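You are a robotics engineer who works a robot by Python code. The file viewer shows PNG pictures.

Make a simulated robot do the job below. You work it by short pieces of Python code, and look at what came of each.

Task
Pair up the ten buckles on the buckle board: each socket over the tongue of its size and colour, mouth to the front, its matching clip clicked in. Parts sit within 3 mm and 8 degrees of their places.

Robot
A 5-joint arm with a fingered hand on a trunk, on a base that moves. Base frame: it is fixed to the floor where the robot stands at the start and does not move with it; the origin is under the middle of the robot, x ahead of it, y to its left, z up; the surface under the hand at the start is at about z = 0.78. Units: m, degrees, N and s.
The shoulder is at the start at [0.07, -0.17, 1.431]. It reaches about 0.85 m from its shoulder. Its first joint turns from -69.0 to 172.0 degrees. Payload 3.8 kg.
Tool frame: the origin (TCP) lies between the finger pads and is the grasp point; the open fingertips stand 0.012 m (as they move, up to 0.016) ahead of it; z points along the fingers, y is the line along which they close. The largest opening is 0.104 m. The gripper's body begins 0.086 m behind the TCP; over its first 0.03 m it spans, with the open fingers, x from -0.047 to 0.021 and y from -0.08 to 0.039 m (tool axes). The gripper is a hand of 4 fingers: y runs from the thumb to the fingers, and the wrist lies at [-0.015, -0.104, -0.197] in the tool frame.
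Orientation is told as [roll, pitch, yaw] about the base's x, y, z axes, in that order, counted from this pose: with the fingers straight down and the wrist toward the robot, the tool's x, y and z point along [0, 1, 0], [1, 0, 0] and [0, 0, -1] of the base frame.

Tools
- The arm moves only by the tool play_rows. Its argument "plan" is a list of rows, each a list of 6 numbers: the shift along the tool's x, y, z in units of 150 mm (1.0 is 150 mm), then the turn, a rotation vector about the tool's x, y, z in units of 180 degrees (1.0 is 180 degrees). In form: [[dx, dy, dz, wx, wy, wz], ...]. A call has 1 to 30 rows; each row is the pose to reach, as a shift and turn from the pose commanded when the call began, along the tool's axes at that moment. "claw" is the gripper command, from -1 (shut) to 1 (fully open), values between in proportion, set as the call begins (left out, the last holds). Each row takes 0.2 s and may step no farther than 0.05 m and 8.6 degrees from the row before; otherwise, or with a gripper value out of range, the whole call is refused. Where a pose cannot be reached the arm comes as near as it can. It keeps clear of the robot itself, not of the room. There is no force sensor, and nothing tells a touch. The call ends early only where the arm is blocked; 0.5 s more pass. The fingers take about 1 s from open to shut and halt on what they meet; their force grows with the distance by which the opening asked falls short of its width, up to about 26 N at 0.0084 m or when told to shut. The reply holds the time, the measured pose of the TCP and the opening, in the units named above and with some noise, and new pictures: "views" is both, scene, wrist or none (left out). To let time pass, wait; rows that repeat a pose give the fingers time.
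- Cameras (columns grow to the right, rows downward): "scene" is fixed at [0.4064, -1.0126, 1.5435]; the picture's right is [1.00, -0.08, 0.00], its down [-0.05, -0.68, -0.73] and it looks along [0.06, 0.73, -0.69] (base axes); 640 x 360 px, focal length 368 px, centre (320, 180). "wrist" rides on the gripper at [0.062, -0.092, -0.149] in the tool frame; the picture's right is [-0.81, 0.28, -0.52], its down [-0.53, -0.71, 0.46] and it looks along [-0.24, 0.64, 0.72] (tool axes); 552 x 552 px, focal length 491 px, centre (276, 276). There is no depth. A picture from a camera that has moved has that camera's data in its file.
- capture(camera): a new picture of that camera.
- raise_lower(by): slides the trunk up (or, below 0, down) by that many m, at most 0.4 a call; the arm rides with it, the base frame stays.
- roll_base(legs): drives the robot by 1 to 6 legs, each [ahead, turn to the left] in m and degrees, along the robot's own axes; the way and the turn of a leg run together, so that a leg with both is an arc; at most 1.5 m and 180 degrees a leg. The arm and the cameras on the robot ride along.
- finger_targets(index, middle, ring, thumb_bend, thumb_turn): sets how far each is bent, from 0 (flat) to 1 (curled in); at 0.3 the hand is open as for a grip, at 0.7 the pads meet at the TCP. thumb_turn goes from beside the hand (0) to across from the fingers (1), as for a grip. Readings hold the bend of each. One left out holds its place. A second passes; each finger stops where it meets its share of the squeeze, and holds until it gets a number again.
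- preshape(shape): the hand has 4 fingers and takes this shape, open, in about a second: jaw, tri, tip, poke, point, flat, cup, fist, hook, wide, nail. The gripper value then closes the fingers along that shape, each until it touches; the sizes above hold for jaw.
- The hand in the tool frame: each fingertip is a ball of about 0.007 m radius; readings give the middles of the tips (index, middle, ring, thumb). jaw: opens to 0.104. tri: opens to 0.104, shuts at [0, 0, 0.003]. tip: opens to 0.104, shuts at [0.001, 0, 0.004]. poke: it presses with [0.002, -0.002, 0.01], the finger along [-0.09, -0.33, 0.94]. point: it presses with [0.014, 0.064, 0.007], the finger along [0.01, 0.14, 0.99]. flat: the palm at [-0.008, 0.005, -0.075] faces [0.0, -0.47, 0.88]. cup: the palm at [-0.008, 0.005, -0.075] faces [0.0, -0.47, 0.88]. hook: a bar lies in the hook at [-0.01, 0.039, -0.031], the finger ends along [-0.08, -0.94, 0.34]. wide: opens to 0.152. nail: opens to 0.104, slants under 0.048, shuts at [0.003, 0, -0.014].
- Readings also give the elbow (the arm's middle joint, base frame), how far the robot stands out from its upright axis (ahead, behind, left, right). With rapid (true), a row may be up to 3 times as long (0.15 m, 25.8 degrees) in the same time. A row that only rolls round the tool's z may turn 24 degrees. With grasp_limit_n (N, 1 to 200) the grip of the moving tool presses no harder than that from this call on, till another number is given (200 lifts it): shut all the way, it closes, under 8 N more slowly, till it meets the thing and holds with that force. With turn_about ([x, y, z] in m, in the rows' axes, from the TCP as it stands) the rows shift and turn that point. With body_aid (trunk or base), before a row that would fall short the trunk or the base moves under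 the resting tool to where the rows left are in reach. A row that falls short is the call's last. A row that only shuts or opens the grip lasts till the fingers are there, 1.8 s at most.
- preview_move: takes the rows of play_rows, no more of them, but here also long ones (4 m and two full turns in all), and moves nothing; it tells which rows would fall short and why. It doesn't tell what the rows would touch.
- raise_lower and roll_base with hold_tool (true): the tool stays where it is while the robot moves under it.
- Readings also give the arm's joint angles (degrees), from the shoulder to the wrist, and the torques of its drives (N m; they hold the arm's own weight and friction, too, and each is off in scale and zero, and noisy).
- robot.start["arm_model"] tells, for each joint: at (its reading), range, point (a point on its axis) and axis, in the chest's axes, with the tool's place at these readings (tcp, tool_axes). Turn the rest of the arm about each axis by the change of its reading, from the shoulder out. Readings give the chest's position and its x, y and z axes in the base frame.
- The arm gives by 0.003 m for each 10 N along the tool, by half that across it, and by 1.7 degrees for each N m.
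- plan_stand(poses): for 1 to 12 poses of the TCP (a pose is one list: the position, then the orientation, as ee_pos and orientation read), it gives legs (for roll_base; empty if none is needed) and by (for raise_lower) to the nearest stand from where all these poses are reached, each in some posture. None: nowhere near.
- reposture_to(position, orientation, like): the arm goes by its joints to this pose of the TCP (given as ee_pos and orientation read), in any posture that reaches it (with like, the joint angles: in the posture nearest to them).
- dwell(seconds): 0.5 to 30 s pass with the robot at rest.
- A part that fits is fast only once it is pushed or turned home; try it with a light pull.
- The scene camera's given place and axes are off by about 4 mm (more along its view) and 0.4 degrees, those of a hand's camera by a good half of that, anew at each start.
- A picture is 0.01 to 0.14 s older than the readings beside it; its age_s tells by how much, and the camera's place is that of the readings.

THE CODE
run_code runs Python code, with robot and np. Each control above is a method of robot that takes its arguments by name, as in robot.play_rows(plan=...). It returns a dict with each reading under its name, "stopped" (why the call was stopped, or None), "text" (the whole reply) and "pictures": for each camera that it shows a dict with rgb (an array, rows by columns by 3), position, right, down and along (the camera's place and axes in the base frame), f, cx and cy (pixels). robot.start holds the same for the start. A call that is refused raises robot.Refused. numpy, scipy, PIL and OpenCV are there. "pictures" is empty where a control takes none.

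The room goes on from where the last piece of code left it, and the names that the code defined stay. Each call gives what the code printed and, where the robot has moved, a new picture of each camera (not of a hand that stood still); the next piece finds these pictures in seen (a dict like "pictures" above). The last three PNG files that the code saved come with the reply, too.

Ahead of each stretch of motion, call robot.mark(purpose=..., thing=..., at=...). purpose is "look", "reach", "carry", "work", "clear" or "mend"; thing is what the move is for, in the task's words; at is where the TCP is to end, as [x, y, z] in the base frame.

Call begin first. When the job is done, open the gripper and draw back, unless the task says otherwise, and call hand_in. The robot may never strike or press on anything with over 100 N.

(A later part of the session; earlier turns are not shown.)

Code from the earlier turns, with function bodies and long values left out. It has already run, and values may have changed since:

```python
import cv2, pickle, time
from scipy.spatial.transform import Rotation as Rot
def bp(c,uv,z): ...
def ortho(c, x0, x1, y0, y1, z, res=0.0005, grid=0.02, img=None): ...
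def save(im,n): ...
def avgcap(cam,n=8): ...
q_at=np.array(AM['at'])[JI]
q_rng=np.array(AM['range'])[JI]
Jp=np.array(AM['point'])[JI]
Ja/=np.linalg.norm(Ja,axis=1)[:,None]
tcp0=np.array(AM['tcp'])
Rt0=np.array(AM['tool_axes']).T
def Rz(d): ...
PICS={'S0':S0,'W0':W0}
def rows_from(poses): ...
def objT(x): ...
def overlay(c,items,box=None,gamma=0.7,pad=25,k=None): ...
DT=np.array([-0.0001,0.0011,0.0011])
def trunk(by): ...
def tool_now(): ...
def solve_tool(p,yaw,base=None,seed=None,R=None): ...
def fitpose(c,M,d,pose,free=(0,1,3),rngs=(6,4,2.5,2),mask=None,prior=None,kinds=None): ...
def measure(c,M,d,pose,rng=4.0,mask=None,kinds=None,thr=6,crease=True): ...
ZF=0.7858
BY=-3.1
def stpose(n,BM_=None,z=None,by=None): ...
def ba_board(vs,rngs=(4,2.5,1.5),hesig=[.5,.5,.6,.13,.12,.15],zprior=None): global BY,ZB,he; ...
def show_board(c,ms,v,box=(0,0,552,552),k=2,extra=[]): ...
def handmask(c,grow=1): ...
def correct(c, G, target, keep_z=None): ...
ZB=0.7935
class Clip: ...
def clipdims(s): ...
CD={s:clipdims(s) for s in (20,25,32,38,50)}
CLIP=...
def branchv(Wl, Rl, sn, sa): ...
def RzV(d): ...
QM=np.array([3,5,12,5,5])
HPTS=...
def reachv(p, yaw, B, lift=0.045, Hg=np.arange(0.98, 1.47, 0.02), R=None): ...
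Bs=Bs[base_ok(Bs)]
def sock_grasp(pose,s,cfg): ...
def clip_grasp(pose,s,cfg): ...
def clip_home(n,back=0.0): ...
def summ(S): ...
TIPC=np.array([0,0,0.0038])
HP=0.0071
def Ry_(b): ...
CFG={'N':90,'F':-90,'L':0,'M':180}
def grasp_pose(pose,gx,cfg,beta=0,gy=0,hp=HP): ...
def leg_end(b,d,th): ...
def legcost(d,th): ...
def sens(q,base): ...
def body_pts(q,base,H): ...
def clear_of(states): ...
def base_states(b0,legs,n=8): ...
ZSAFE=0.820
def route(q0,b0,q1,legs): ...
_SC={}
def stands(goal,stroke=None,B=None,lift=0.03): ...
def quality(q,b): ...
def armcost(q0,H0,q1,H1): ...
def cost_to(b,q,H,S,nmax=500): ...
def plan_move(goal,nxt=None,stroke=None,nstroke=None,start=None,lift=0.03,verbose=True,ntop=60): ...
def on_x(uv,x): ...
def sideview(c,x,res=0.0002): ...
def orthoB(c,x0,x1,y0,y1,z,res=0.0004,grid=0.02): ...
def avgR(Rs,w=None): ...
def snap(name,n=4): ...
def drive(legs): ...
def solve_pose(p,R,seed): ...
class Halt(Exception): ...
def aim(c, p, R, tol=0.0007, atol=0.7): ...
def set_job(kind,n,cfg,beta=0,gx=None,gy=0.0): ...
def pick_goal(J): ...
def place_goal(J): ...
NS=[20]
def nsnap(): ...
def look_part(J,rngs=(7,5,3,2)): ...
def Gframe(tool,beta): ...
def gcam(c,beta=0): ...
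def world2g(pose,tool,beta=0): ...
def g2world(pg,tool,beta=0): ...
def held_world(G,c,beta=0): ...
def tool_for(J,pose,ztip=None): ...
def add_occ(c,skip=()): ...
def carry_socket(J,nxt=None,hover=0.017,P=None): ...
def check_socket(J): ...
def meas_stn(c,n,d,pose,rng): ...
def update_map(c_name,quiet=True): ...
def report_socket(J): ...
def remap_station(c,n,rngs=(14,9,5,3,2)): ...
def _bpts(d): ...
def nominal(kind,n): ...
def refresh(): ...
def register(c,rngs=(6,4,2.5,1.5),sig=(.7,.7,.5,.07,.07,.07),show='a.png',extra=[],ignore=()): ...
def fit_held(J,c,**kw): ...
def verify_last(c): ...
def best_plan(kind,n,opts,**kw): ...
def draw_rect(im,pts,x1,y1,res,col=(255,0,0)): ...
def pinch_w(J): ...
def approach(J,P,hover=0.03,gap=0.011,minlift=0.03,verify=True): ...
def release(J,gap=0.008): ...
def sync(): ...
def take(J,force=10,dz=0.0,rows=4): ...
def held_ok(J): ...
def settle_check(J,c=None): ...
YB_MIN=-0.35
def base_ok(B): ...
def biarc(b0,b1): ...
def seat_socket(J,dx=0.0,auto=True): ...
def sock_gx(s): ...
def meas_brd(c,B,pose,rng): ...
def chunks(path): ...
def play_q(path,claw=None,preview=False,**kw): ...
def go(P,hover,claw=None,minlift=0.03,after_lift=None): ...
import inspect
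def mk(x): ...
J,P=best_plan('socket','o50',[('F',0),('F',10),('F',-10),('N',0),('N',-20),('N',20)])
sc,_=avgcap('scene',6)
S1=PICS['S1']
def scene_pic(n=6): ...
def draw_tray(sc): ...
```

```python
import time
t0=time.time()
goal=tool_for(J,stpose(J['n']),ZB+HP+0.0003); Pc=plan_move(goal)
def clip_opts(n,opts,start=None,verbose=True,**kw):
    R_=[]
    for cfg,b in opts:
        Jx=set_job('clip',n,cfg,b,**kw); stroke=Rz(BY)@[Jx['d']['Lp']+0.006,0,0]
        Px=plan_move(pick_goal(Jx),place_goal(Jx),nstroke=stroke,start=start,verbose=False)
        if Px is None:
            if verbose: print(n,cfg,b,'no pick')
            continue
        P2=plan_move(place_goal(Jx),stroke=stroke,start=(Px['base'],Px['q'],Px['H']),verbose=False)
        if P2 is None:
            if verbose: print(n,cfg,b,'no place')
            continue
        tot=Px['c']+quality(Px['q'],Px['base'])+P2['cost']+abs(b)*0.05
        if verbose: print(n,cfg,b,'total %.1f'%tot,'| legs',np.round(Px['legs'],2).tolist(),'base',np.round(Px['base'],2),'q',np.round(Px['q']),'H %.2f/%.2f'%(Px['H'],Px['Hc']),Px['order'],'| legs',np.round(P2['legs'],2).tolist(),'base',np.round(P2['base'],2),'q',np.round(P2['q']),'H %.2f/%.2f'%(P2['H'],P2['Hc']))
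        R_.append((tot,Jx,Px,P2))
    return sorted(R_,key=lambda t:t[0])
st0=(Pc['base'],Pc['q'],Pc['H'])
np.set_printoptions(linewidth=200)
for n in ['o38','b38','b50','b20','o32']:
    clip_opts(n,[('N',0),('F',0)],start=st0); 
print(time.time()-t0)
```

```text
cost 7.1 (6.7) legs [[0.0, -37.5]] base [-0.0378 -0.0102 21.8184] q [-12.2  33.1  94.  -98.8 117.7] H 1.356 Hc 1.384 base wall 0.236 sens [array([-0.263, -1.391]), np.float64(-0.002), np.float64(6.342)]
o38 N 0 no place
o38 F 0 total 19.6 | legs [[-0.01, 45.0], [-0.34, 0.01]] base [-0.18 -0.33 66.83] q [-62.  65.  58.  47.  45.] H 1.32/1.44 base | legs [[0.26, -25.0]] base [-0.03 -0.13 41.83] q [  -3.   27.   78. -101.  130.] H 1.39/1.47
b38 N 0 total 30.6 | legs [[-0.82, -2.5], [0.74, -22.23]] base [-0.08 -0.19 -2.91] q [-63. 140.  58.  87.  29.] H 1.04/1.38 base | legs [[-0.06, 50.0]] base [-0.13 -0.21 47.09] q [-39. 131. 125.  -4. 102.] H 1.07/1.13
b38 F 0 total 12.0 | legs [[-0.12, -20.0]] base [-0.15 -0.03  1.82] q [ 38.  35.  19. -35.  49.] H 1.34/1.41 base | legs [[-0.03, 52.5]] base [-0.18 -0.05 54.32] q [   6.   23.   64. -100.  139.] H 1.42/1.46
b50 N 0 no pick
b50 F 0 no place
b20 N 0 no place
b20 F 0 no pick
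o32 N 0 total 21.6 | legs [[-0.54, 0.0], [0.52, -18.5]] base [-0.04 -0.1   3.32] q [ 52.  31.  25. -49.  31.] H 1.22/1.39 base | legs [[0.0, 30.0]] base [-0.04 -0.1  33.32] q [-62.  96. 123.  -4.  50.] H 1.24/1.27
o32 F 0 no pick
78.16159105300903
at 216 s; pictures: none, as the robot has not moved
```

```python
print(Bs.shape,Bs.min(0),Bs.max(0),HPTS)
```

```text
(24653, 3) [ -0.3     -1.0463 -29.9803] [ -0.0233  -0.     149.9758] [[-0.01  -0.02  -0.09   0.05 ]
 [-0.012  0.035 -0.055  0.035]
 [ 0.062 -0.092 -0.149  0.03 ]
 [ 0.     0.04   0.     0.012]
 [ 0.    -0.045  0.     0.012]
 [-0.015 -0.104 -0.197  0.055]]
at 216 s; pictures: none, as the robot has not moved
```

```python
def fkv(Q):
    N=len(Q); R=np.tile(np.eye(3),(N,1,1)); t=np.zeros((N,3)); pts=[];axs=[]
    for i in range(5):
        pts.append(R@Jp[i]+t); axs.append(R@Ja[i])
        Ri=Rot.from_rotvec(np.radians(Q[:,i]-q_at[i])[:,None]*Ja[i]).as_matrix(); ti=Jp[i]-Ri@Jp[i]
        t=np.einsum('nij,nj->ni',R,ti)+t; R=R@Ri
    return R@tcp0+t,R@Rt0,np.stack(pts,1),np.stack(axs,1)
def strokev(Q,dl,nit=5,ydir=None,tip=None):
    # move the pinch point by dl (chest axes, N x 3), keep the pinch line's direction; gives new Q, pivot angle, error
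    tip=TIPC+DT if tip is None else tip
    p0,R0,_,_=fkv(Q); g=p0+R0@tip+dl; y0=R0[:,:,1] if ydir is None else ydir; Q=Q.copy()
    u=np.cross(y0,[0,0,1.]); u/=np.linalg.norm(u,axis=1)[:,None]; v=np.cross(u,y0)
    for it in range(nit+1):
        p,R,pts,axs=fkv(Q); c=p+R@tip; w=np.cross(R[:,:,1],y0)
        e=np.c_[g-c,0.2*(w*u).sum(1),0.2*(w*v).sum(1)]
        if it==nit: break
        Jm=np.concatenate([np.cross(axs,c[:,None]-pts),0.2*(axs*u[:,None]).sum(2)[...,None],0.2*(axs*v[:,None]).sum(2)[...,None]],2).transpose(0,2,1)
        d=np.linalg.solve(Jm.transpose(0,2,1)@Jm+1e-8*np.eye(5),np.einsum('nij,ni->nj',Jm,e)[...,None])[...,0]
        d*=np.minimum(1,0.25/np.abs(d).max(1).clip(1e-12))[:,None]; Q+=np.degrees(d)
    db=np.degrees(Rot.from_matrix(R0.transpose(0,2,1)@R).as_rotvec()[:,1])
    return Q,db,np.linalg.norm(e,axis=1)
DBMAX=7.0
def stands(goal,stroke=None,B=None,lift=0.03):
    key=None
    if B is None:
        key=(tuple(np.round(goal[0],3)),tuple(np.round(goal[1].ravel(),2)),None if stroke is None else tuple(np.round(stroke,3)),lift,DBMAX); B=Bs
        if key in _SC: return _SC[key]
    S=reachv(goal[0],0,B,lift=lift,R=goal[1])
    if stroke is not None and len(S):
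        dl=np.einsum('nji,j->ni',RzV(B[S[:,0].astype(int),2]),stroke)
        Q2,db,e=strokev(S[:,1:6],dl)
        ok=(e<1e-4)&(np.abs(db)<DBMAX)&(np.abs(Q2-S[:,1:6]).max(1)<20)&np.all((Q2>q_rng[:,0]+QM)&(Q2<q_rng[:,1]-QM),1)
        S=S[ok]
    if key: _SC[key]=S
    return S
_SC.clear(); t0=time.time()
print(base_ok(Bs).sum())
FE={}
for n in CLIP:
    for cfg in 'NF':
        row=[]
        for b in (-30,-20,-10,0,10,20,30):
            Jx=set_job('clip',n,cfg,b); stroke=Rz(BY)@[Jx['d']['Lp']+0.006,0,0]
            S1_=stands(pick_goal(Jx)); S2_=stands(place_goal(Jx),stroke)
            n1=base_ok(Bs[S1_[:,0].astype(int)]).sum(); n2=base_ok(Bs[S2_[:,0].astype(int)]).sum()
            row.append('%4d/%4d(%4d)'%(n1,n2,len(S1_)))
        print(n,cfg,' '.join(row))
print(time.time()-t0)
```

```text
8687
o50 N  526/ 676( 995)  289/ 838( 799)  211/ 868( 681)  423/ 609( 836) 1017/ 323(1612)  878/ 163(2136)  614/  99(2011)
o50 F    0/   1(   0)    0/  10(   0)    0/  74(   0)    0/ 224(   0)    0/ 465(   0)    0/ 540(   0)    0/ 539(   0)
b25 N  250/ 974(2522)  130/1187(1792)   41/1423(1077)    2/1516( 479)    0/1561( 107)    0/1406(   0)    0/1133(   0)
b25 F    0/  12(   0)    0/   8(   0)    0/  47(   5)   17/ 165(  47)   54/ 335( 139)  158/ 423( 342)  307/ 429( 659)
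b20 N 1205/ 741(2301)  832/ 776(1982)  759/ 951(1781) 1468/1283(2403) 2079/1576(3496) 1652/1178(3940) 1232/ 776(3563)
b20 F    0/  29(  78)    0/  10(  17)    0/   0(   1)    0/  27(   0)    0/ 131(   0)    0/ 300(   0)    0/ 357(   0)
b50 N    0/ 504(   0)    0/ 463(   0)    6/ 378(   6)   24/ 351(  40)   49/ 272(  91)   99/ 175( 132)  151/  79( 157)
b50 F 1991/   0(4467) 1892/   0(4414) 1448/   0(4340) 1024/  21(4681)  628/  78(4943)  351/ 204(4280)  179/ 161(3300)
o25 N 2294/ 775(5540) 2206/ 666(6209) 1905/ 711(6186) 1509/ 957(5366) 1015/1378(3934)  592/1228(2679)  311/ 859(1758)
o25 F   60/   0(  63)  128/   0( 169)  210/   0( 295)  345/  11( 502)  524/  62( 789)  806/ 165(1191)  925/ 147(1194)
b32 N    3/ 332(1123)    0/ 382( 533)    0/ 431( 167)    2/ 427(  37)    4/ 277(   5)    4/ 148(  11)   21/  93(  27)
b32 F 1647/   0(3590) 1292/   0(3344) 1453/   0(3468) 2404/  25(4354) 2885/ 154(5145) 2621/ 444(5115) 2207/ 581(4471)
o20 N 1609/ 866(6359) 1454/1150(6716)  683/1514(5725)  218/1988(4380)   92/2758(2889)   45/2566(1830)   15/2170(1131)
o20 F  388/  12( 604)  465/  11( 810)  565/  28(1072)  745/  85(1429) 1002/ 201(1996) 1418/ 241(2812) 1245/ 167(2510)
o38 N  309/ 378( 408)  358/ 403( 557)  481/ 426( 777)  652/ 425(1039)  947/ 305(1508) 1345/ 201(1916) 1249/ 127(1563)
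o38 F 2566/   0(5714) 2695/   0(7238) 2213/   0(7493) 1231/  27(6616)  558/ 154(5405)  274/ 353(4209)  166/ 375(3159)
b38 N  966/ 685(5921)  404/ 914(5606)  140/1123(4614)   47/1381(3413)    4/1922(2306)    0/2069(1513)    0/1788(1032)
b38 F  665/   0(1145)  755/   2(1389)  851/  12(1696) 1022/  65(2188) 1145/ 134(2801) 1079/ 126(2941)  997/  94(2195)
o32 N   70/ 815( 207)  102/1051( 325)  116/1287( 461)  142/1417( 632)  123/1649( 885)  159/1616(1316)  351/1377(1947)
o32 F    0/   0( 700)    0/   8( 444)    0/  43( 188)    0/ 119(  22)    0/ 250(   0)    0/ 285(   0)    0/ 286(   0)
468.4928479194641
at 216 s; pictures: none, as the robot has not moved
```

```python
rng_=np.random.default_rng(0); t0=time.time()
def sub(S,n):
    S=S[base_ok(Bs[S[:,0].astype(int)])]
    return S[rng_.permutation(len(S))[:n]]
RANK={}
for n in CLIP:
    res=[]
    for cfg in 'NF':
        for b in (-30,-20,-10,0,10,20,30):
            Jx=set_job('clip',n,cfg,b); stroke=Rz(BY)@[Jx['d']['Lp']+0.006,0,0]
            A=sub(stands(pick_goal(Jx)),120); Bp=sub(stands(place_goal(Jx),stroke),600)
            if len(A)<3 or len(Bp)<3: continue
            cs=[]
            for a in A:
                ba=Bs[int(a[0])]; c=biarc(ba,Bs[Bp[:,0].astype(int)])[0]+armcost(a[1:6],a[6],Bp[:,1:6],Bp[:,6]); j=c.argmin()
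                cs.append((c[j]+quality(a[1:6],ba)+0.6*(np.linalg.norm(ba[:2]-[-0.08,-0.12])/0.14+abs(ba[2]-35)/28),c[j],ba,a,Bp[j]))
            t=min(cs,key=lambda t:t[0]); res.append((t[0]+0.04*abs(b),cfg,b,t))
    res.sort(key=lambda t:t[0]); RANK[n]=res
    for r_ in res[:3]:
        t=r_[3]; print(n,r_[1],r_[2],'%.1f carry %.1f'%(r_[0],t[1]),np.round(t[2],2),np.round(t[3][1:6]),'%.2f'%t[3][6],'->',np.round(Bs[int(t[4][0])],2),np.round(t[4][1:6]),'%.2f'%t[4][6])
print(time.time()-t0)
```

```text
o50 N 20 3.3 carry 1.6 [-0.05 -0.32 34.91] [-52. 109.  88.  -7. 150.] 1.15 -> [-0.05 -0.32 34.91] [-54. 116. 126.   9.  84.] 1.16
o50 N -30 3.4 carry 1.7 [-0.05 -0.2  38.7 ] [  3.  45.  64. -55.  34.] 1.31 -> [-0.05 -0.2  38.7 ] [-57.  41. 112.  -6. -14.] 1.34
o50 N 30 3.6 carry 1.3 [-0.05 -0.32 34.91] [-44. 100.  86.   2. 146.] 1.13 -> [-0.05 -0.32 34.91] [-53. 117. 121.  23.  92.] 1.14
b25 N -20 5.0 carry 2.4 [-0.04 -0.33 59.85] [-48.  70.  37.  51.  41.] 1.25 -> [-0.04 -0.33 59.85] [-50.  47. 128. -36.  13.] 1.29
b25 N -30 5.3 carry 2.6 [-0.07 -0.28 50.2 ] [-43.  77.  43.  45.  35.] 1.21 -> [-0.07 -0.28 50.2 ] [-46.  43. 128. -35.  -2.] 1.27
b25 N -10 6.8 carry 3.7 [-0.05 -0.34 69.7 ] [-51.  68.  17.  72.  53.] 1.20 -> [-0.05 -0.34 69.7 ] [-54.  50. 116. -22.  30.] 1.34
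b20 N 0 2.3 carry 1.3 [-0.1  -0.09 56.03] [-50.  64.  38.  19. 107.] 1.30 -> [-0.1  -0.09 56.03] [-60.  82.  70.  38.  57.] 1.28
b20 N -10 2.8 carry 1.4 [-0.02 -0.02 44.1 ] [-50.  65.  53.   3.  92.] 1.32 -> [-0.02 -0.02 44.1 ] [-59.  79.  84.  24.  38.] 1.31
b20 N 20 3.2 carry 1.7 [-0.08 -0.08 40.35] [-47.  77.  43.  37. 119.] 1.21 -> [-0.08 -0.08 40.35] [-57. 110.  69.  63.  82.] 1.13
b50 N 10 7.5 carry 6.1 [-0.04 -0.19 27.57] [ 39.  40.  15. -86. 143.] 1.31 -> [-0.05 -0.2  68.62] [-60.  80.  88.  21.  70.] 1.30
b50 F 0 7.6 carry 6.1 [-0.07 -0.3  62.08] [-43.  52.  30.  39.  73.] 1.37 -> [-0.05 -0.26 63.52] [  16.   21.   56. -104.  145.] 1.40
b50 N 0 7.8 carry 6.1 [-0.06 -0.29 26.72] [ 47.  34.  16. -99. 140.] 1.29 -> [-0.04 -0.26 69.19] [-56.  81. 100.   0.  67.] 1.29
o25 N 0 3.3 carry 1.6 [-0.1  -0.18 72.86] [-55.  55.  16.  77.  51.] 1.26 -> [-0.1  -0.18 72.86] [-55.  82.  79.  19.  71.] 1.28
o25 N 10 3.9 carry 1.6 [-0.09 -0.11 48.07] [-63.  83.  36.  79.  64.] 1.17 -> [-0.09 -0.11 48.07] [-49. 114.  88.  34.  90.] 1.13
o25 F 0 4.0 carry 3.8 [-0.09 -0.13 34.77] [ 21.  35.  29. -73. 118.] 1.41 -> [-0.05 -0.1  57.31] [ 13.  24.  55. -99. 138.] 1.41
b32 F 10 3.9 carry 2.4 [-0.13 -0.23 47.1 ] [-39.  51.  63.  -0.  93.] 1.40 -> [-0.13 -0.23 47.1 ] [  3.  33.  69. -94. 135.] 1.37
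b32 F 20 4.0 carry 2.6 [-0.1  -0.16 48.62] [-36.  47.  35.  33.  95.] 1.40 -> [-0.1  -0.16 48.62] [-14.  36.  75. -82. 151.] 1.40
b32 F 30 4.8 carry 3.1 [-0.12 -0.1  36.16] [-43.  65.  45.  42. 111.] 1.27 -> [-0.12 -0.1  36.16] [-14.  46.  99. -93. 148.] 1.26
o20 F 0 4.6 carry 4.0 [-0.08 -0.25 35.35] [-11.  34.  68. -72. 113.] 1.43 -> [-0.07 -0.24 65.51] [   4.   16.   70. -107.  153.] 1.43
o20 N -20 4.7 carry 2.4 [-0.1  -0.25 67.94] [-56.  49.  27.  74.   8.] 1.32 -> [-0.1  -0.25 67.94] [-46.  53. 116. -30.  26.] 1.31
o20 F -10 4.9 carry 4.1 [-0.08 -0.2  33.04] [  1.  34.  47. -66.  99.] 1.45 -> [-0.04 -0.16 55.99] [   1.   14.   69. -106.  141.] 1.45
o38 N -30 6.7 carry 5.3 [-0.09 -0.13 32.93] [ 20.  34.  19. -78.  89.] 1.42 -> [-0.08 -0.11 54.66] [-43.  49.  67.  22.   6.] 1.40
o38 N 0 7.1 carry 6.7 [-0.04 -0.14 28.36] [-15.  32.  73. -77. 122.] 1.44 -> [-0.04 -0.13 59.26] [-63.  68.  75.  33.  45.] 1.34
o38 N -20 7.1 carry 6.1 [-0.1  -0.14 31.41] [ 13.  32.  31. -76.  98.] 1.45 -> [-0.08 -0.14 60.78] [-49.  54.  67.  24.  22.] 1.39
b38 F 0 5.4 carry 4.4 [-0.09 -0.3  40.52] [-28.  37.  71. -57. 118.] 1.45 -> [-0.08 -0.28 72.71] [  17.   14.   47. -100.  158.] 1.45
b38 F -10 5.8 carry 4.5 [-0.09 -0.32 36.9 ] [-19.  35.  71. -70. 103.] 1.44 -> [-0.04 -0.27 66.34] [  20.    9.   46. -104.  151.] 1.44
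b38 F 10 6.2 carry 4.7 [-0.16 -0.32 40.47] [-25.  41.  71. -52. 123.] 1.43 -> [-0.15 -0.29 77.82] [  17.   22.   48. -100.  162.] 1.42
o32 N 30 4.4 carry 1.9 [-0.1  -0.19 48.47] [-48.  71.  41.   6. 163.] 1.23 -> [-0.1  -0.19 48.47] [-60. 102.  99.  35.  86.] 1.21
o32 N -30 5.9 carry 3.2 [-0.04 -0.11 36.5 ] [ 33.  58.  17. -58.  37.] 1.20 -> [-0.04 -0.11 36.5 ] [-54.  52. 128. -23.  -4.] 1.27
o32 N 20 5.9 carry 2.3 [-0.06 -0.3  77.31] [-45.  46.  19.   7. 160.] 1.35 -> [-0.06 -0.3  77.31] [-62.  69.  98.  15.  72.] 1.32
78.30663323402405
at 216 s; pictures: none, as the robot has not moved
```

```python
Jn=set_job('clip','b20','N',0)
goal=tool_for(J,stpose(J['n']),ZB+HP+0.0003); Pc=plan_move(goal,pick_goal(Jn))
print(Pc['legs'])
if abs(Pc['cost'])<20: carry_socket(J,P=Pc)
```

```text
cost 12.3 (8.1) legs [[-0.066, 0.0], [0.015, -33.762]] base [-0.0602 -0.0566 25.556 ] q [  -9.8   32.1   96.9 -105.7  119.5] H 1.337 Hc 1.364 base wall 0.236 sens [array([-0.242, -1.614]), np.float64(-0.002), np.float64(6.488)]
[[-0.06579288246856453, 0.0], [0.015348316903665267, -33.7624346467453]]
base [-0.0611 -0.0561 25.399 ] miss [-0.0009  0.0005 -0.1569]
z cmd 0.8220 ee [0.3988, -0.3324, 0.8201] [-0.1, 0.0, -93.5] w 0.0504 tips [-0.0015, 0.0323, 0.004] [-0.0017, -0.0352, 0.0029] tq [ 3.49  9.06  5.38 -0.2   0.01] dq [ 0.02  0.03 -0.12  0.01 -0.23]
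held mm [-17.5  -1.3 -11.1] deg [-180.6    0.5    1.5] rms 0.36 n 88 [0.23 0.27 0.4  0.2  0.34 0.89]
Traceback (most recent call last):
  File "code45", line 21, in register
    m=meas_stn(c,n,stnd(n),stpose(n),rng)
  File "code41", line 4, in meas_stn
    m=_meas_stn(c,n,d,pose,rng)
  File "code28", line 35, in meas_stn
    m=sub(m,np.where(K==5,lab,(~hm)&(rng<3.5))); m['w']=m['w']*np.where(Stn.pts(d)[2][m['idx']]==5,0.75,0.6)
  File "code94", line 3, in sub
    S=S[base_ok(Bs[S[:,0].astype(int)])]
                   ~^^^^^
KeyError: (slice(None, None, None), 0)
at 228 s; pictures: scene, wrist, b.png
```

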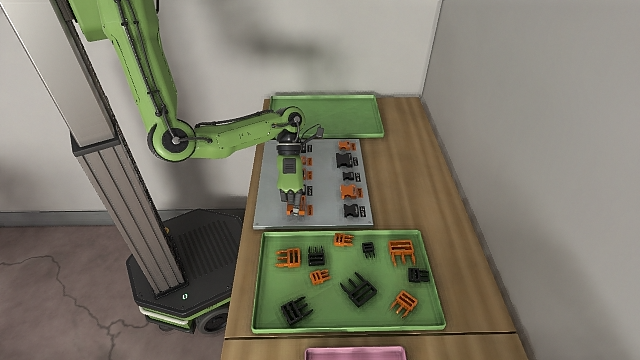

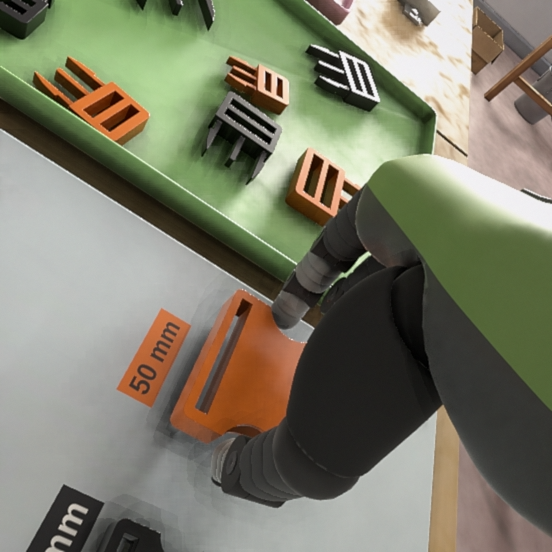

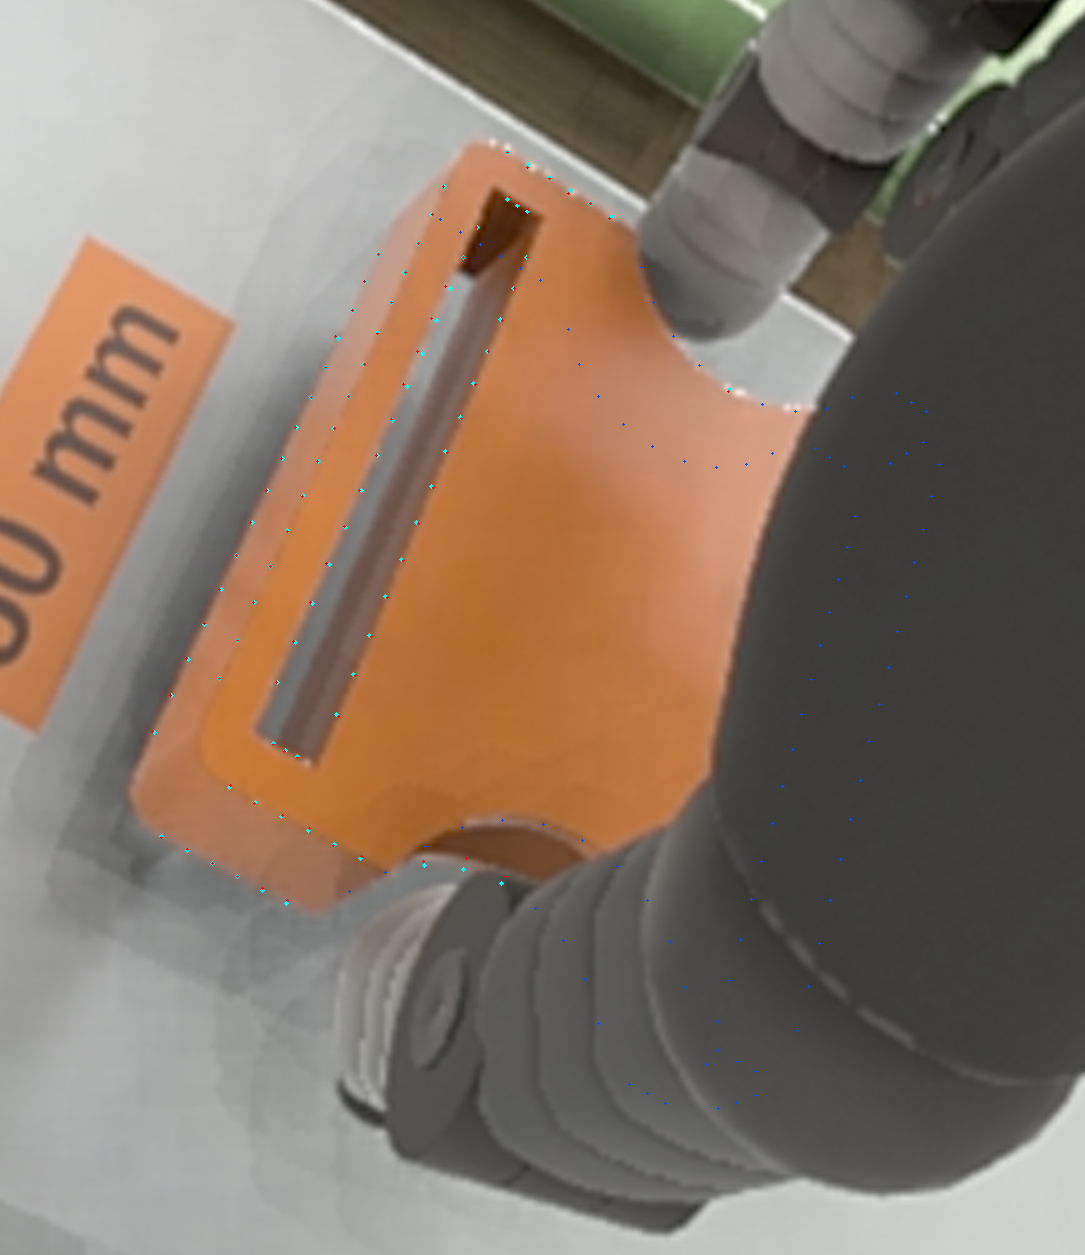

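```python
import linecache,re
srcs={k:''.join(v[2]) for k,v in linecache.cache.items() if k.startswith('code') and len(v)>2}
def find_def(name):
    for k in sorted(srcs,key=lambda k:int(k[4:])):
        for mm in re.finditer(r'^def %s\(.*(?:\n[ \t].*)*'%name,srcs[k],re.M): print(k,mm.group(0))
find_def('sub')
defs=set(re.findall(r'^(?:def|class) (\w+)','\n'.join(srcs.values()),re.M))
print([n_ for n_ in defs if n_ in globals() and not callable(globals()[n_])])
print([ (n_,globals()[n_].__code__.co_filename) for n_ in defs if hasattr(globals().get(n_),'__code__') and int(globals()[n_].__code__.co_filename[4:])>=78])
```

```text
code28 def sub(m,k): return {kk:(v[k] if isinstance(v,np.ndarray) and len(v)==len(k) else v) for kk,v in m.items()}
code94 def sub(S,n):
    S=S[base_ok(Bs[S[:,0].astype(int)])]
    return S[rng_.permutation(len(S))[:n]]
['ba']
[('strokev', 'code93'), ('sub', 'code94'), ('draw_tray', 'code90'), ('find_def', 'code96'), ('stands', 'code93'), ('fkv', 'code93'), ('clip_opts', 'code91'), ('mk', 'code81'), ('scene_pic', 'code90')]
at 228 s; pictures: none, as the robot has not moved
```

```python
def subsamp(S,n):
    S=S[base_ok(Bs[S[:,0].astype(int)])]
    return S[rng_.permutation(len(S))[:n]]
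def sub(m,k): return {kk:(v[k] if isinstance(v,np.ndarray) and len(v)==len(k) else v) for kk,v in m.items()}
check_socket(J)
check_socket(J)
```

```text
held mm [-17.5  -1.4 -11.1] deg [-180.6    0.6    1.7] rms 0.36 n 88 [0.23 0.27 0.4  0.2  0.34 0.91]
register dv [-0.36 -0.39  0.02  0.01  0.06  0.02] sd [0.07 0.1  0.24] rms 0.24 {'b25': 27, 'o50': 72, 'B': 12, 'sb25': 14}
slot - tongue mm [-0.43 -0.45 15.93] deg -0.77
held mm [-17.5  -1.4 -11.1] deg [-180.6    0.6    1.7] rms 0.36 n 88 [0.23 0.27 0.4  0.2  0.34 0.91]
register dv [-0.36 -0.39  0.03  0.01  0.06  0.02] sd [0.07 0.1  0.24] rms 0.24 {'b25': 27, 'o50': 72, 'B': 12, 'sb25': 14}
slot - tongue mm [-0.43 -0.43 15.96] deg -0.79
at 228 s; pictures: b.png, a.png
```

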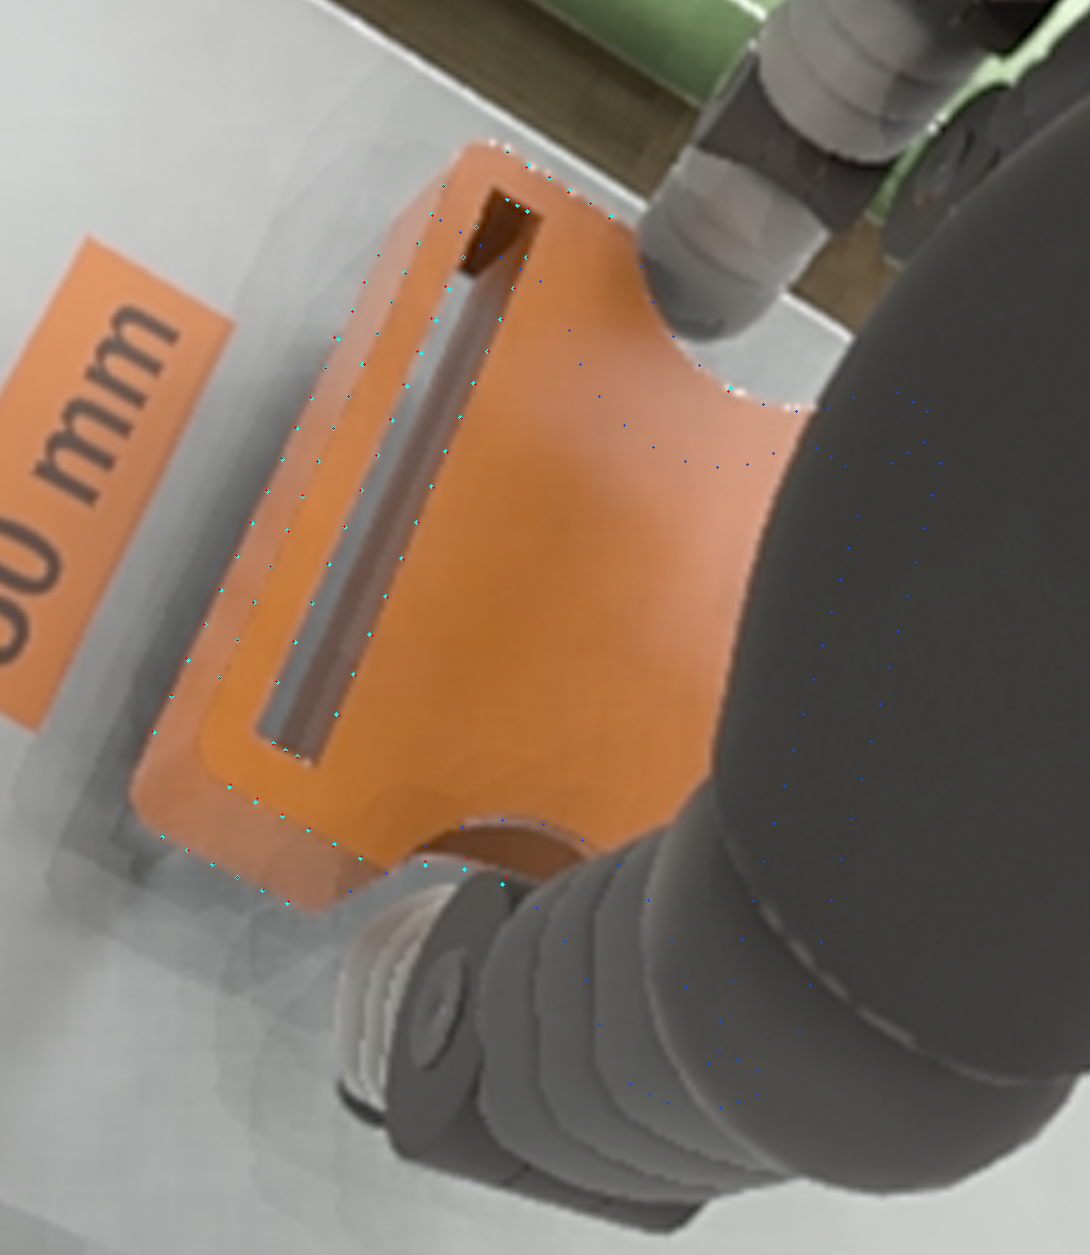

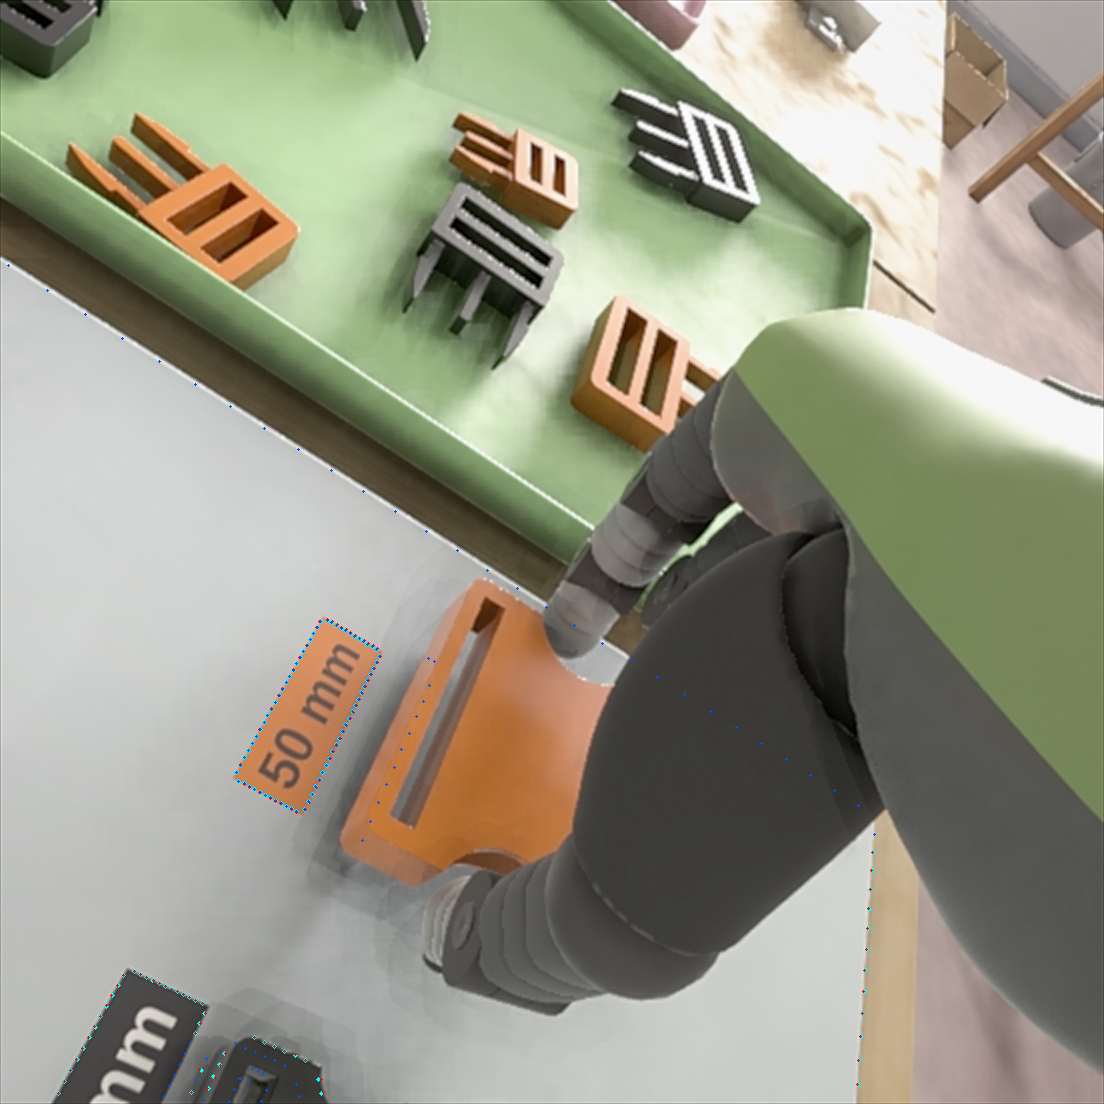

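```python
VT=['V%d'%NS[0]]
seat_socket(J)
```

```text
aim: shift mm [  0.4586   0.1613 -15.9083] yaw 0.79 tilt [-0.  0.]
z cmd 0.8061 ee [0.3973, -0.3325, 0.8054] [0.0, 0.0, -93.4] w 0.0505 tips [-0.0015, 0.0323, 0.004] [-0.0017, -0.0352, 0.0029] tq [ 1.76  8.83  4.29 -0.42  0.01] dq [-0.08  0.03 -0.02  0.11 -0.13]
held mm [-17.4  -1.3 -11.4] deg [-179.7    0.2    0.8] rms 0.23 n 89 [0.22 0.36 0.55 0.19 0.4  0.72]
register dv [-0.01 -0.74  0.03  0.02  0.05  0.01] sd [0.07 0.1  0.25] rms 0.28 {'b25': 27, 'o50': 53, 'B': 8, 'sb25': 14}
change in hand [ 0.   0.1 -0.3  0.9 -0.4 -0.9] slot - tongue mm [-0.8  -0.32  0.32] deg 0.14
z cmd 0.8061 ee [0.3968, -0.3334, 0.805] [-0.1, 0.0, -93.5] w 0.0665 tips [-0.0007, 0.0396, 0.0038] [-0.0002, -0.0409, 0.0031] tq [ 3.19  9.46  4.94 -0.15  0.04] dq [-0.08  0.03 -0.02  0.11 -0.13]
register dv [-0.48 -0.62  0.04  0.02  0.05  0.01] sd [0.07 0.1  0.25] rms 0.27 {'b25': 27, 'o50': 52, 'B': 8, 'sb25': 15}
flat fit off [-0.67 -0.46  0.  ] deg 0.3 rms 0.29 n 94
free fit off [-0.58 -0.55 -0.07] [ 0.3 -0.2 -0.4] rms 0.28
at 230 s; pictures: scene, wrist, b.png
```

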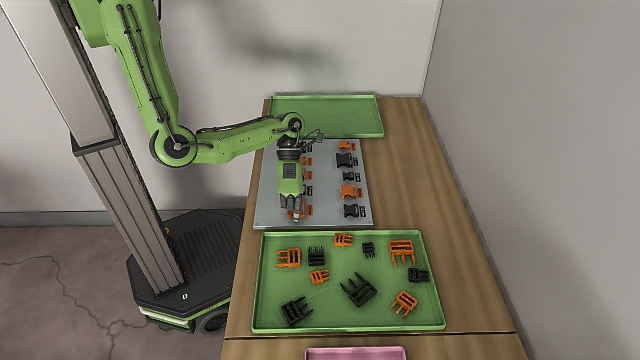

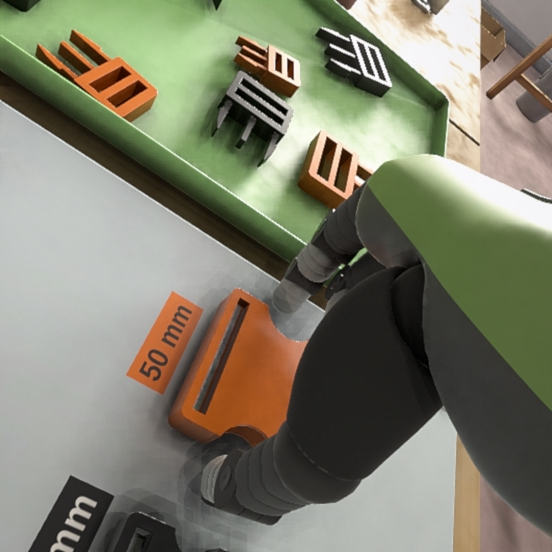

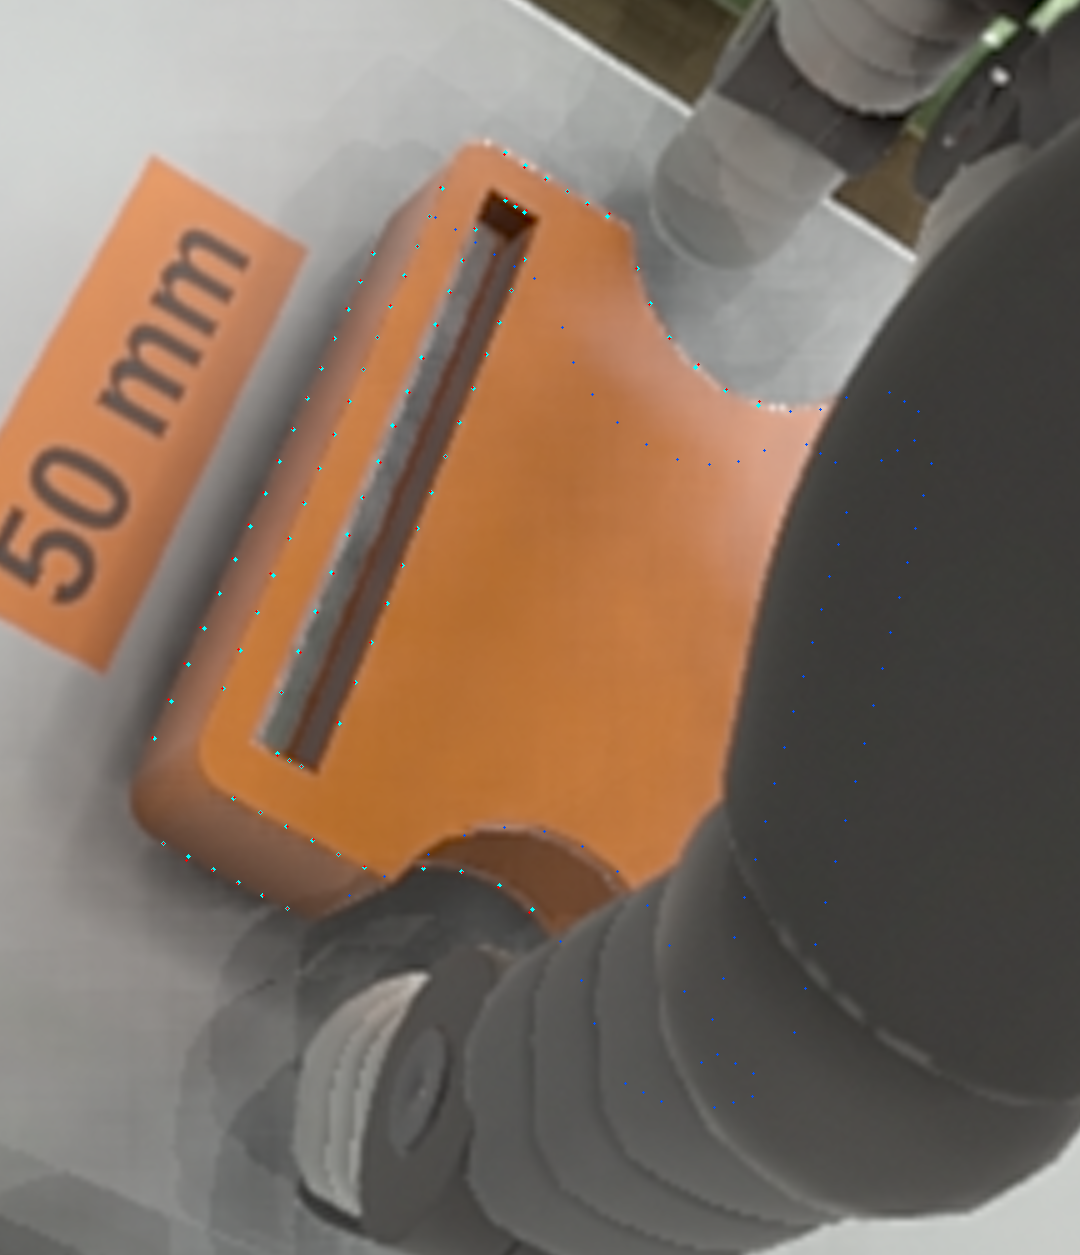

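```python
VT.append('V%d'%NS[0])
c=PICS[VT[0]]; items=[]
for n in ['o25','o20','b32','o38','b38','b20','b50']:
    try:
        p,m=fitpose(c,Clip,CD[int(n[1:])],CLIP[n],rngs=(6,4,2.5,2)); print(n,np.round(p,4),np.round((p-CLIP[n])*[1e3,1e3,1e3,1],1),'rms %.2f n %d'%(m['rms'],m['n'])); items.append((Clip,CD[int(n[1:])],p,m))
    except Exception as e_: print(n,e_)
save(overlay(c,items,box=(20,10,220,160),k=7),'a.png'); save(overlay(c,items,box=(190,30,400,240),k=6),'b.png')
```

```text
o25 [  0.5151  -0.4419   0.7858 -12.2459] [ 0.5 -1.6  0.   0.6] rms 0.65 n 161
o20 [ 0.4452 -0.5402  0.7858 14.9834] [-1.3  2.3  0.   0.5] rms 0.79 n 127
b32 [ 0.4395 -0.4836  0.7858 89.6255] [ 0.1 -1.8  0.   0.2] rms 0.59 n 164
o38 [  0.37    -0.4867   0.7858 180.014 ] [-0.1 -1.5  0.  -0. ] rms 0.36 n 120
b38 [ 0.3881 -0.6245  0.7858 26.0503] [-0.5 -2.5  0.  -0.7] rms 0.66 n 152
b20 [  0.5737  -0.4804   0.7858 -87.566 ] [ 0.9 -1.1  0.   0.3] rms 0.55 n 43
b50 [  0.531   -0.5826   0.7858 127.3962] [ 2.6 -0.8  0.   3.5] rms 0.48 n 17
at 230 s; pictures: a.png, b.png
```

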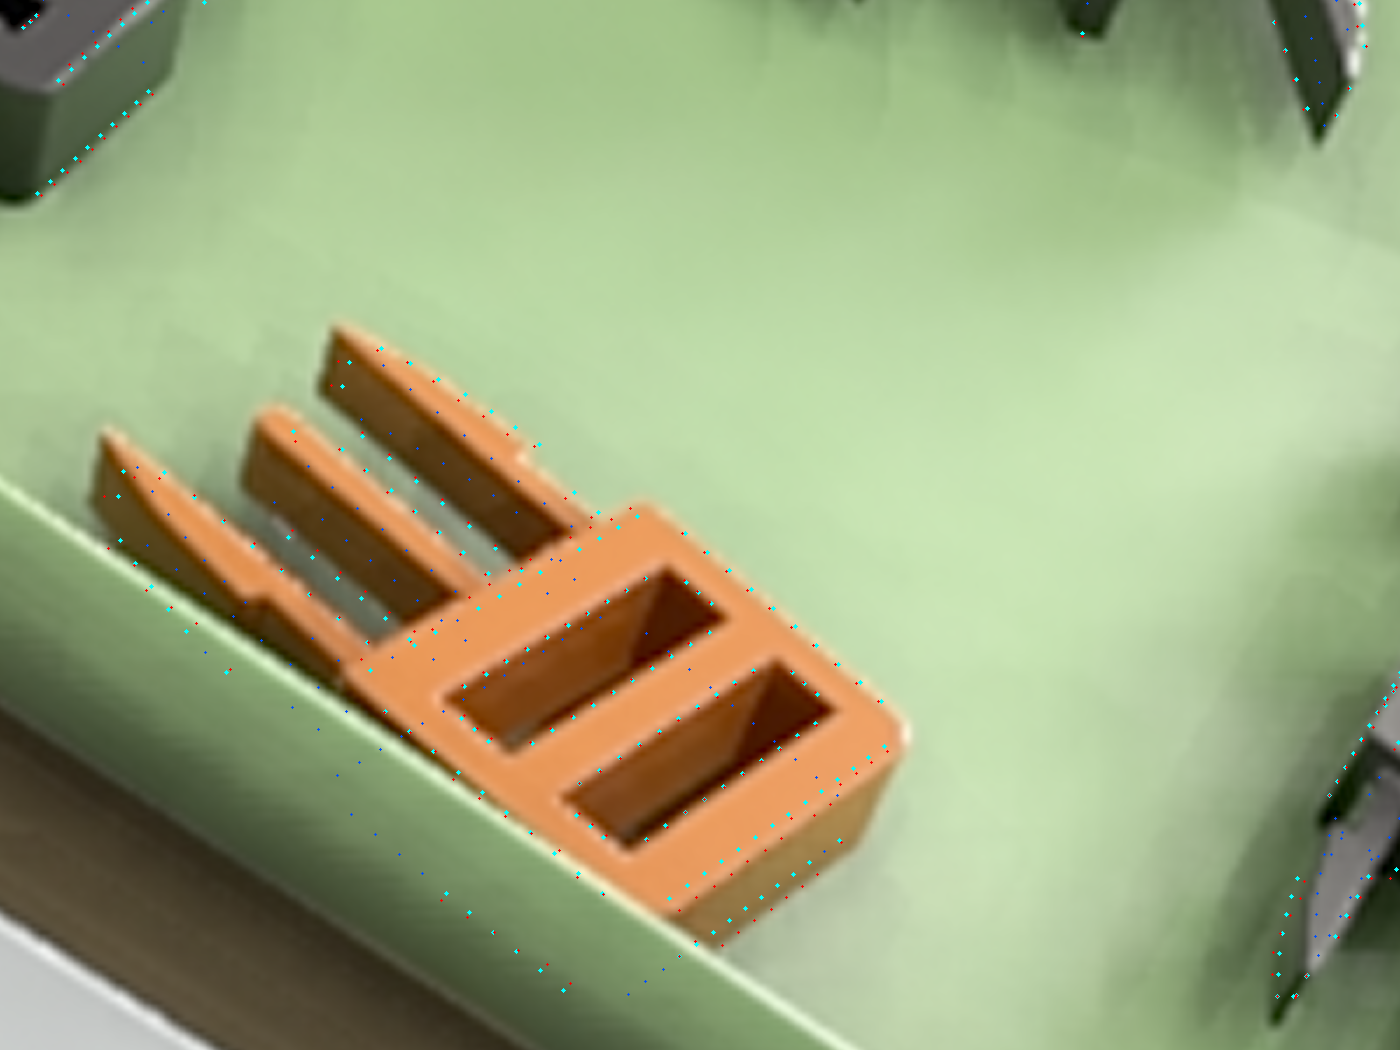

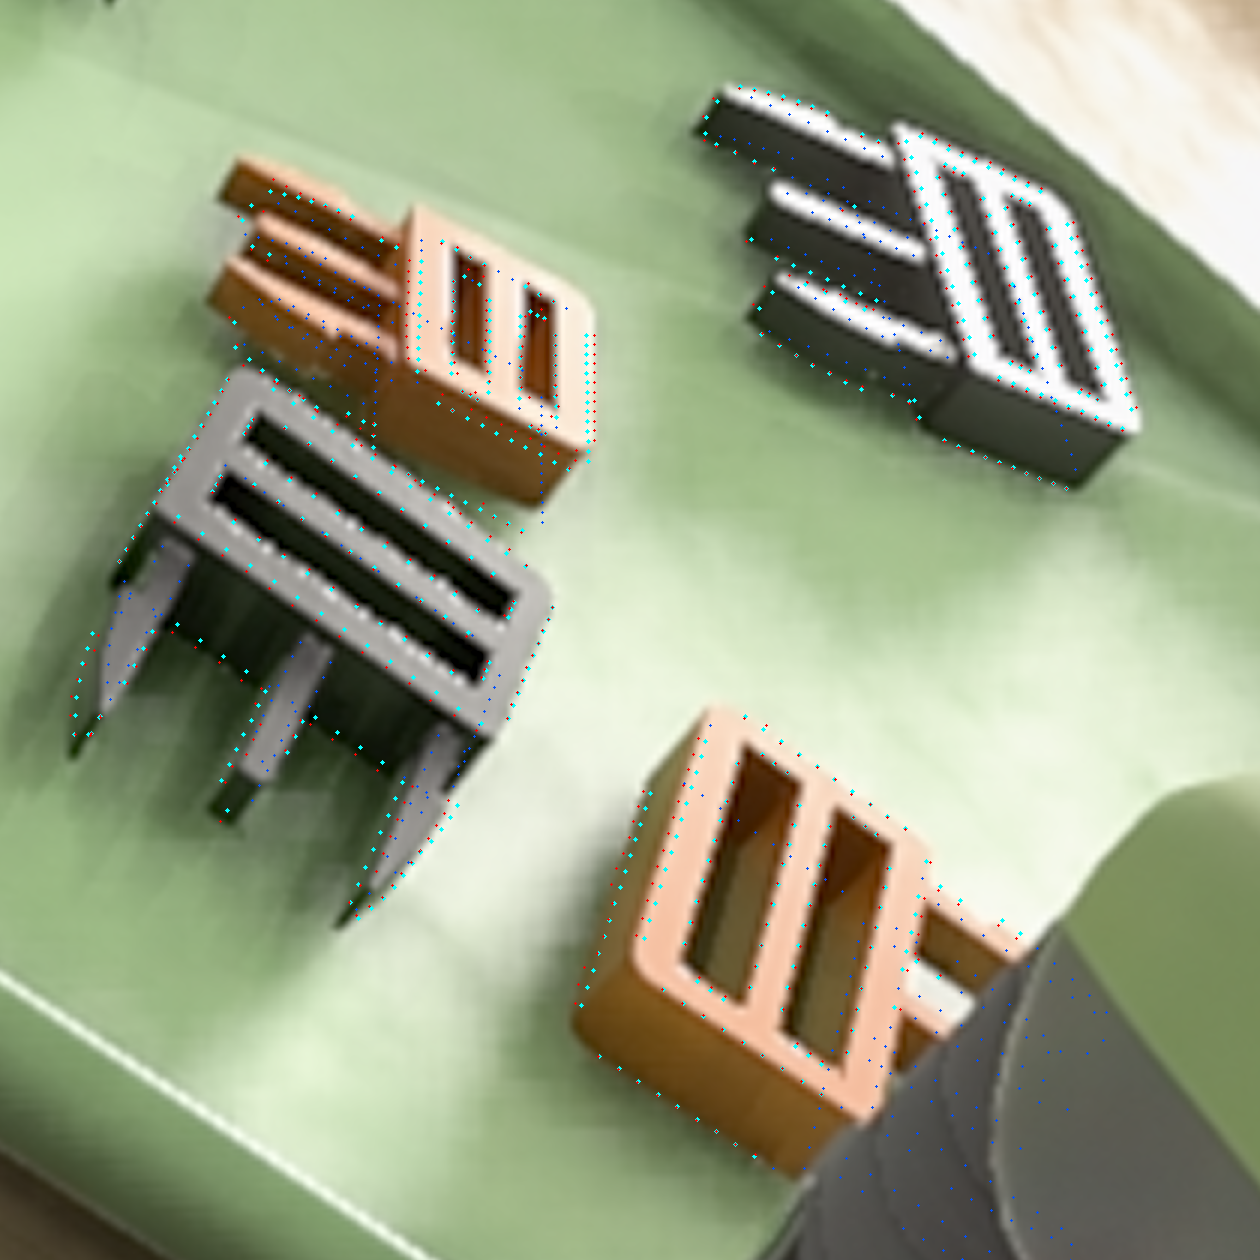

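```python
def loc(c,po,uv,z):
    t,R=objT(po); return np.round(R.T@(bp(c,np.array(uv,float),ZF+z)-t)*1000,1)
po=items[0][2]; H=0.0103
f_=lambda X,Y:(20+X/7,10+Y/7)
for nm,XY,z in [('FR',(640,500),H),('FL',(345,668),H),('RR',(922,738),H),('s1',(665,567),H),('s1',(727,617),H),('s1',(512,753),H),('s1',(442,697),H),('s2',(775,660),H),('s2',(838,711),H),('s2',(627,853),H),('s2',(558,798),H),('tipR',(335,323),H-.0018),('tipRb',(318,388),.0018),('tipL',(105,427),H-.0018),('tipLb',(90,497),.0018),('C',(265,403),H-.0018),('barbR',(527,445),H-.0018),('barbRi',(517,458),H-.0018),('barbL',(245,598),H-.0018),('barbLi',(262,592),H-.0018),('rootRi',(575,530),H-.0018),('rootRo',(595,520),H-.0018),('Cl',(460,592),H-.0018),('Cr',(488,578),H-.0018)]:
    print(nm,loc(c,po,f_(*XY),z))
po=items[2][2]; H=0.011; f_=lambda X,Y:(190+X/6,30+Y/6)
for nm,XY,z in [('b32 F',(488,738),H),('F',(155,512),H),('R',(562,580),H),('R',(243,360),H),('tip',(372,890),H-.0018),('tipb',(337,928),.0018),('tip',(103,715),H-.0018),('tipb',(72,760),.0018),('C',(252,778),H-.0018)]:
    print(nm,loc(c,po,f_(*XY),z))
```

```text
FR [  0.9 -16.   10.3]
FL [ 1.  15.8 10.3]
RR [-24.8 -16.3  10.3]
s1 [ -4.2 -12.2  10.3]
s1 [ -9.6 -12.5  10.3]
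s1 [-9.7 11.9 10.3]
s1 [-4.  12.1 10.3]
s2 [-14.1 -12.3  10.3]
s2 [-19.7 -12.5  10.3]
s2 [-19.6  12.2  10.3]
s2 [-13.9  12.4  10.3]
tipR [ 23.7 -11.1   8.5]
tipRb [ 24.  -11.8   1.8]
tipL [24.  11.3  8.5]
tipLb [24.2 11.   1.8]
C [20.7 -0.3  8.5]
barbR [  9.4 -14.5   8.5]
barbRi [  8.9 -12.8   8.5]
barbL [ 9.3 15.1  8.5]
barbLi [ 9.1 13.7  8.5]
rootRi [  2.3 -10.9   8.5]
rootRo [  2.2 -13.1   8.5]
Cl [2.5 1.5 8.5]
Cr [ 2.4 -1.3  8.5]
b32 F [ 1.4 18.8 11. ]
F [  1.5 -19.7  11. ]
R [-28.3  19.8  11. ]
R [-27.6 -19.7  11. ]
tip [28.2 14.3  9.2]
tipb [27.  14.2  1.8]
tip [ 28.3 -14.8   9.2]
tipb [ 27.4 -14.9   1.8]
C [24.2 -0.2  9.2]
at 230 s; pictures: none, as the robot has not moved
```

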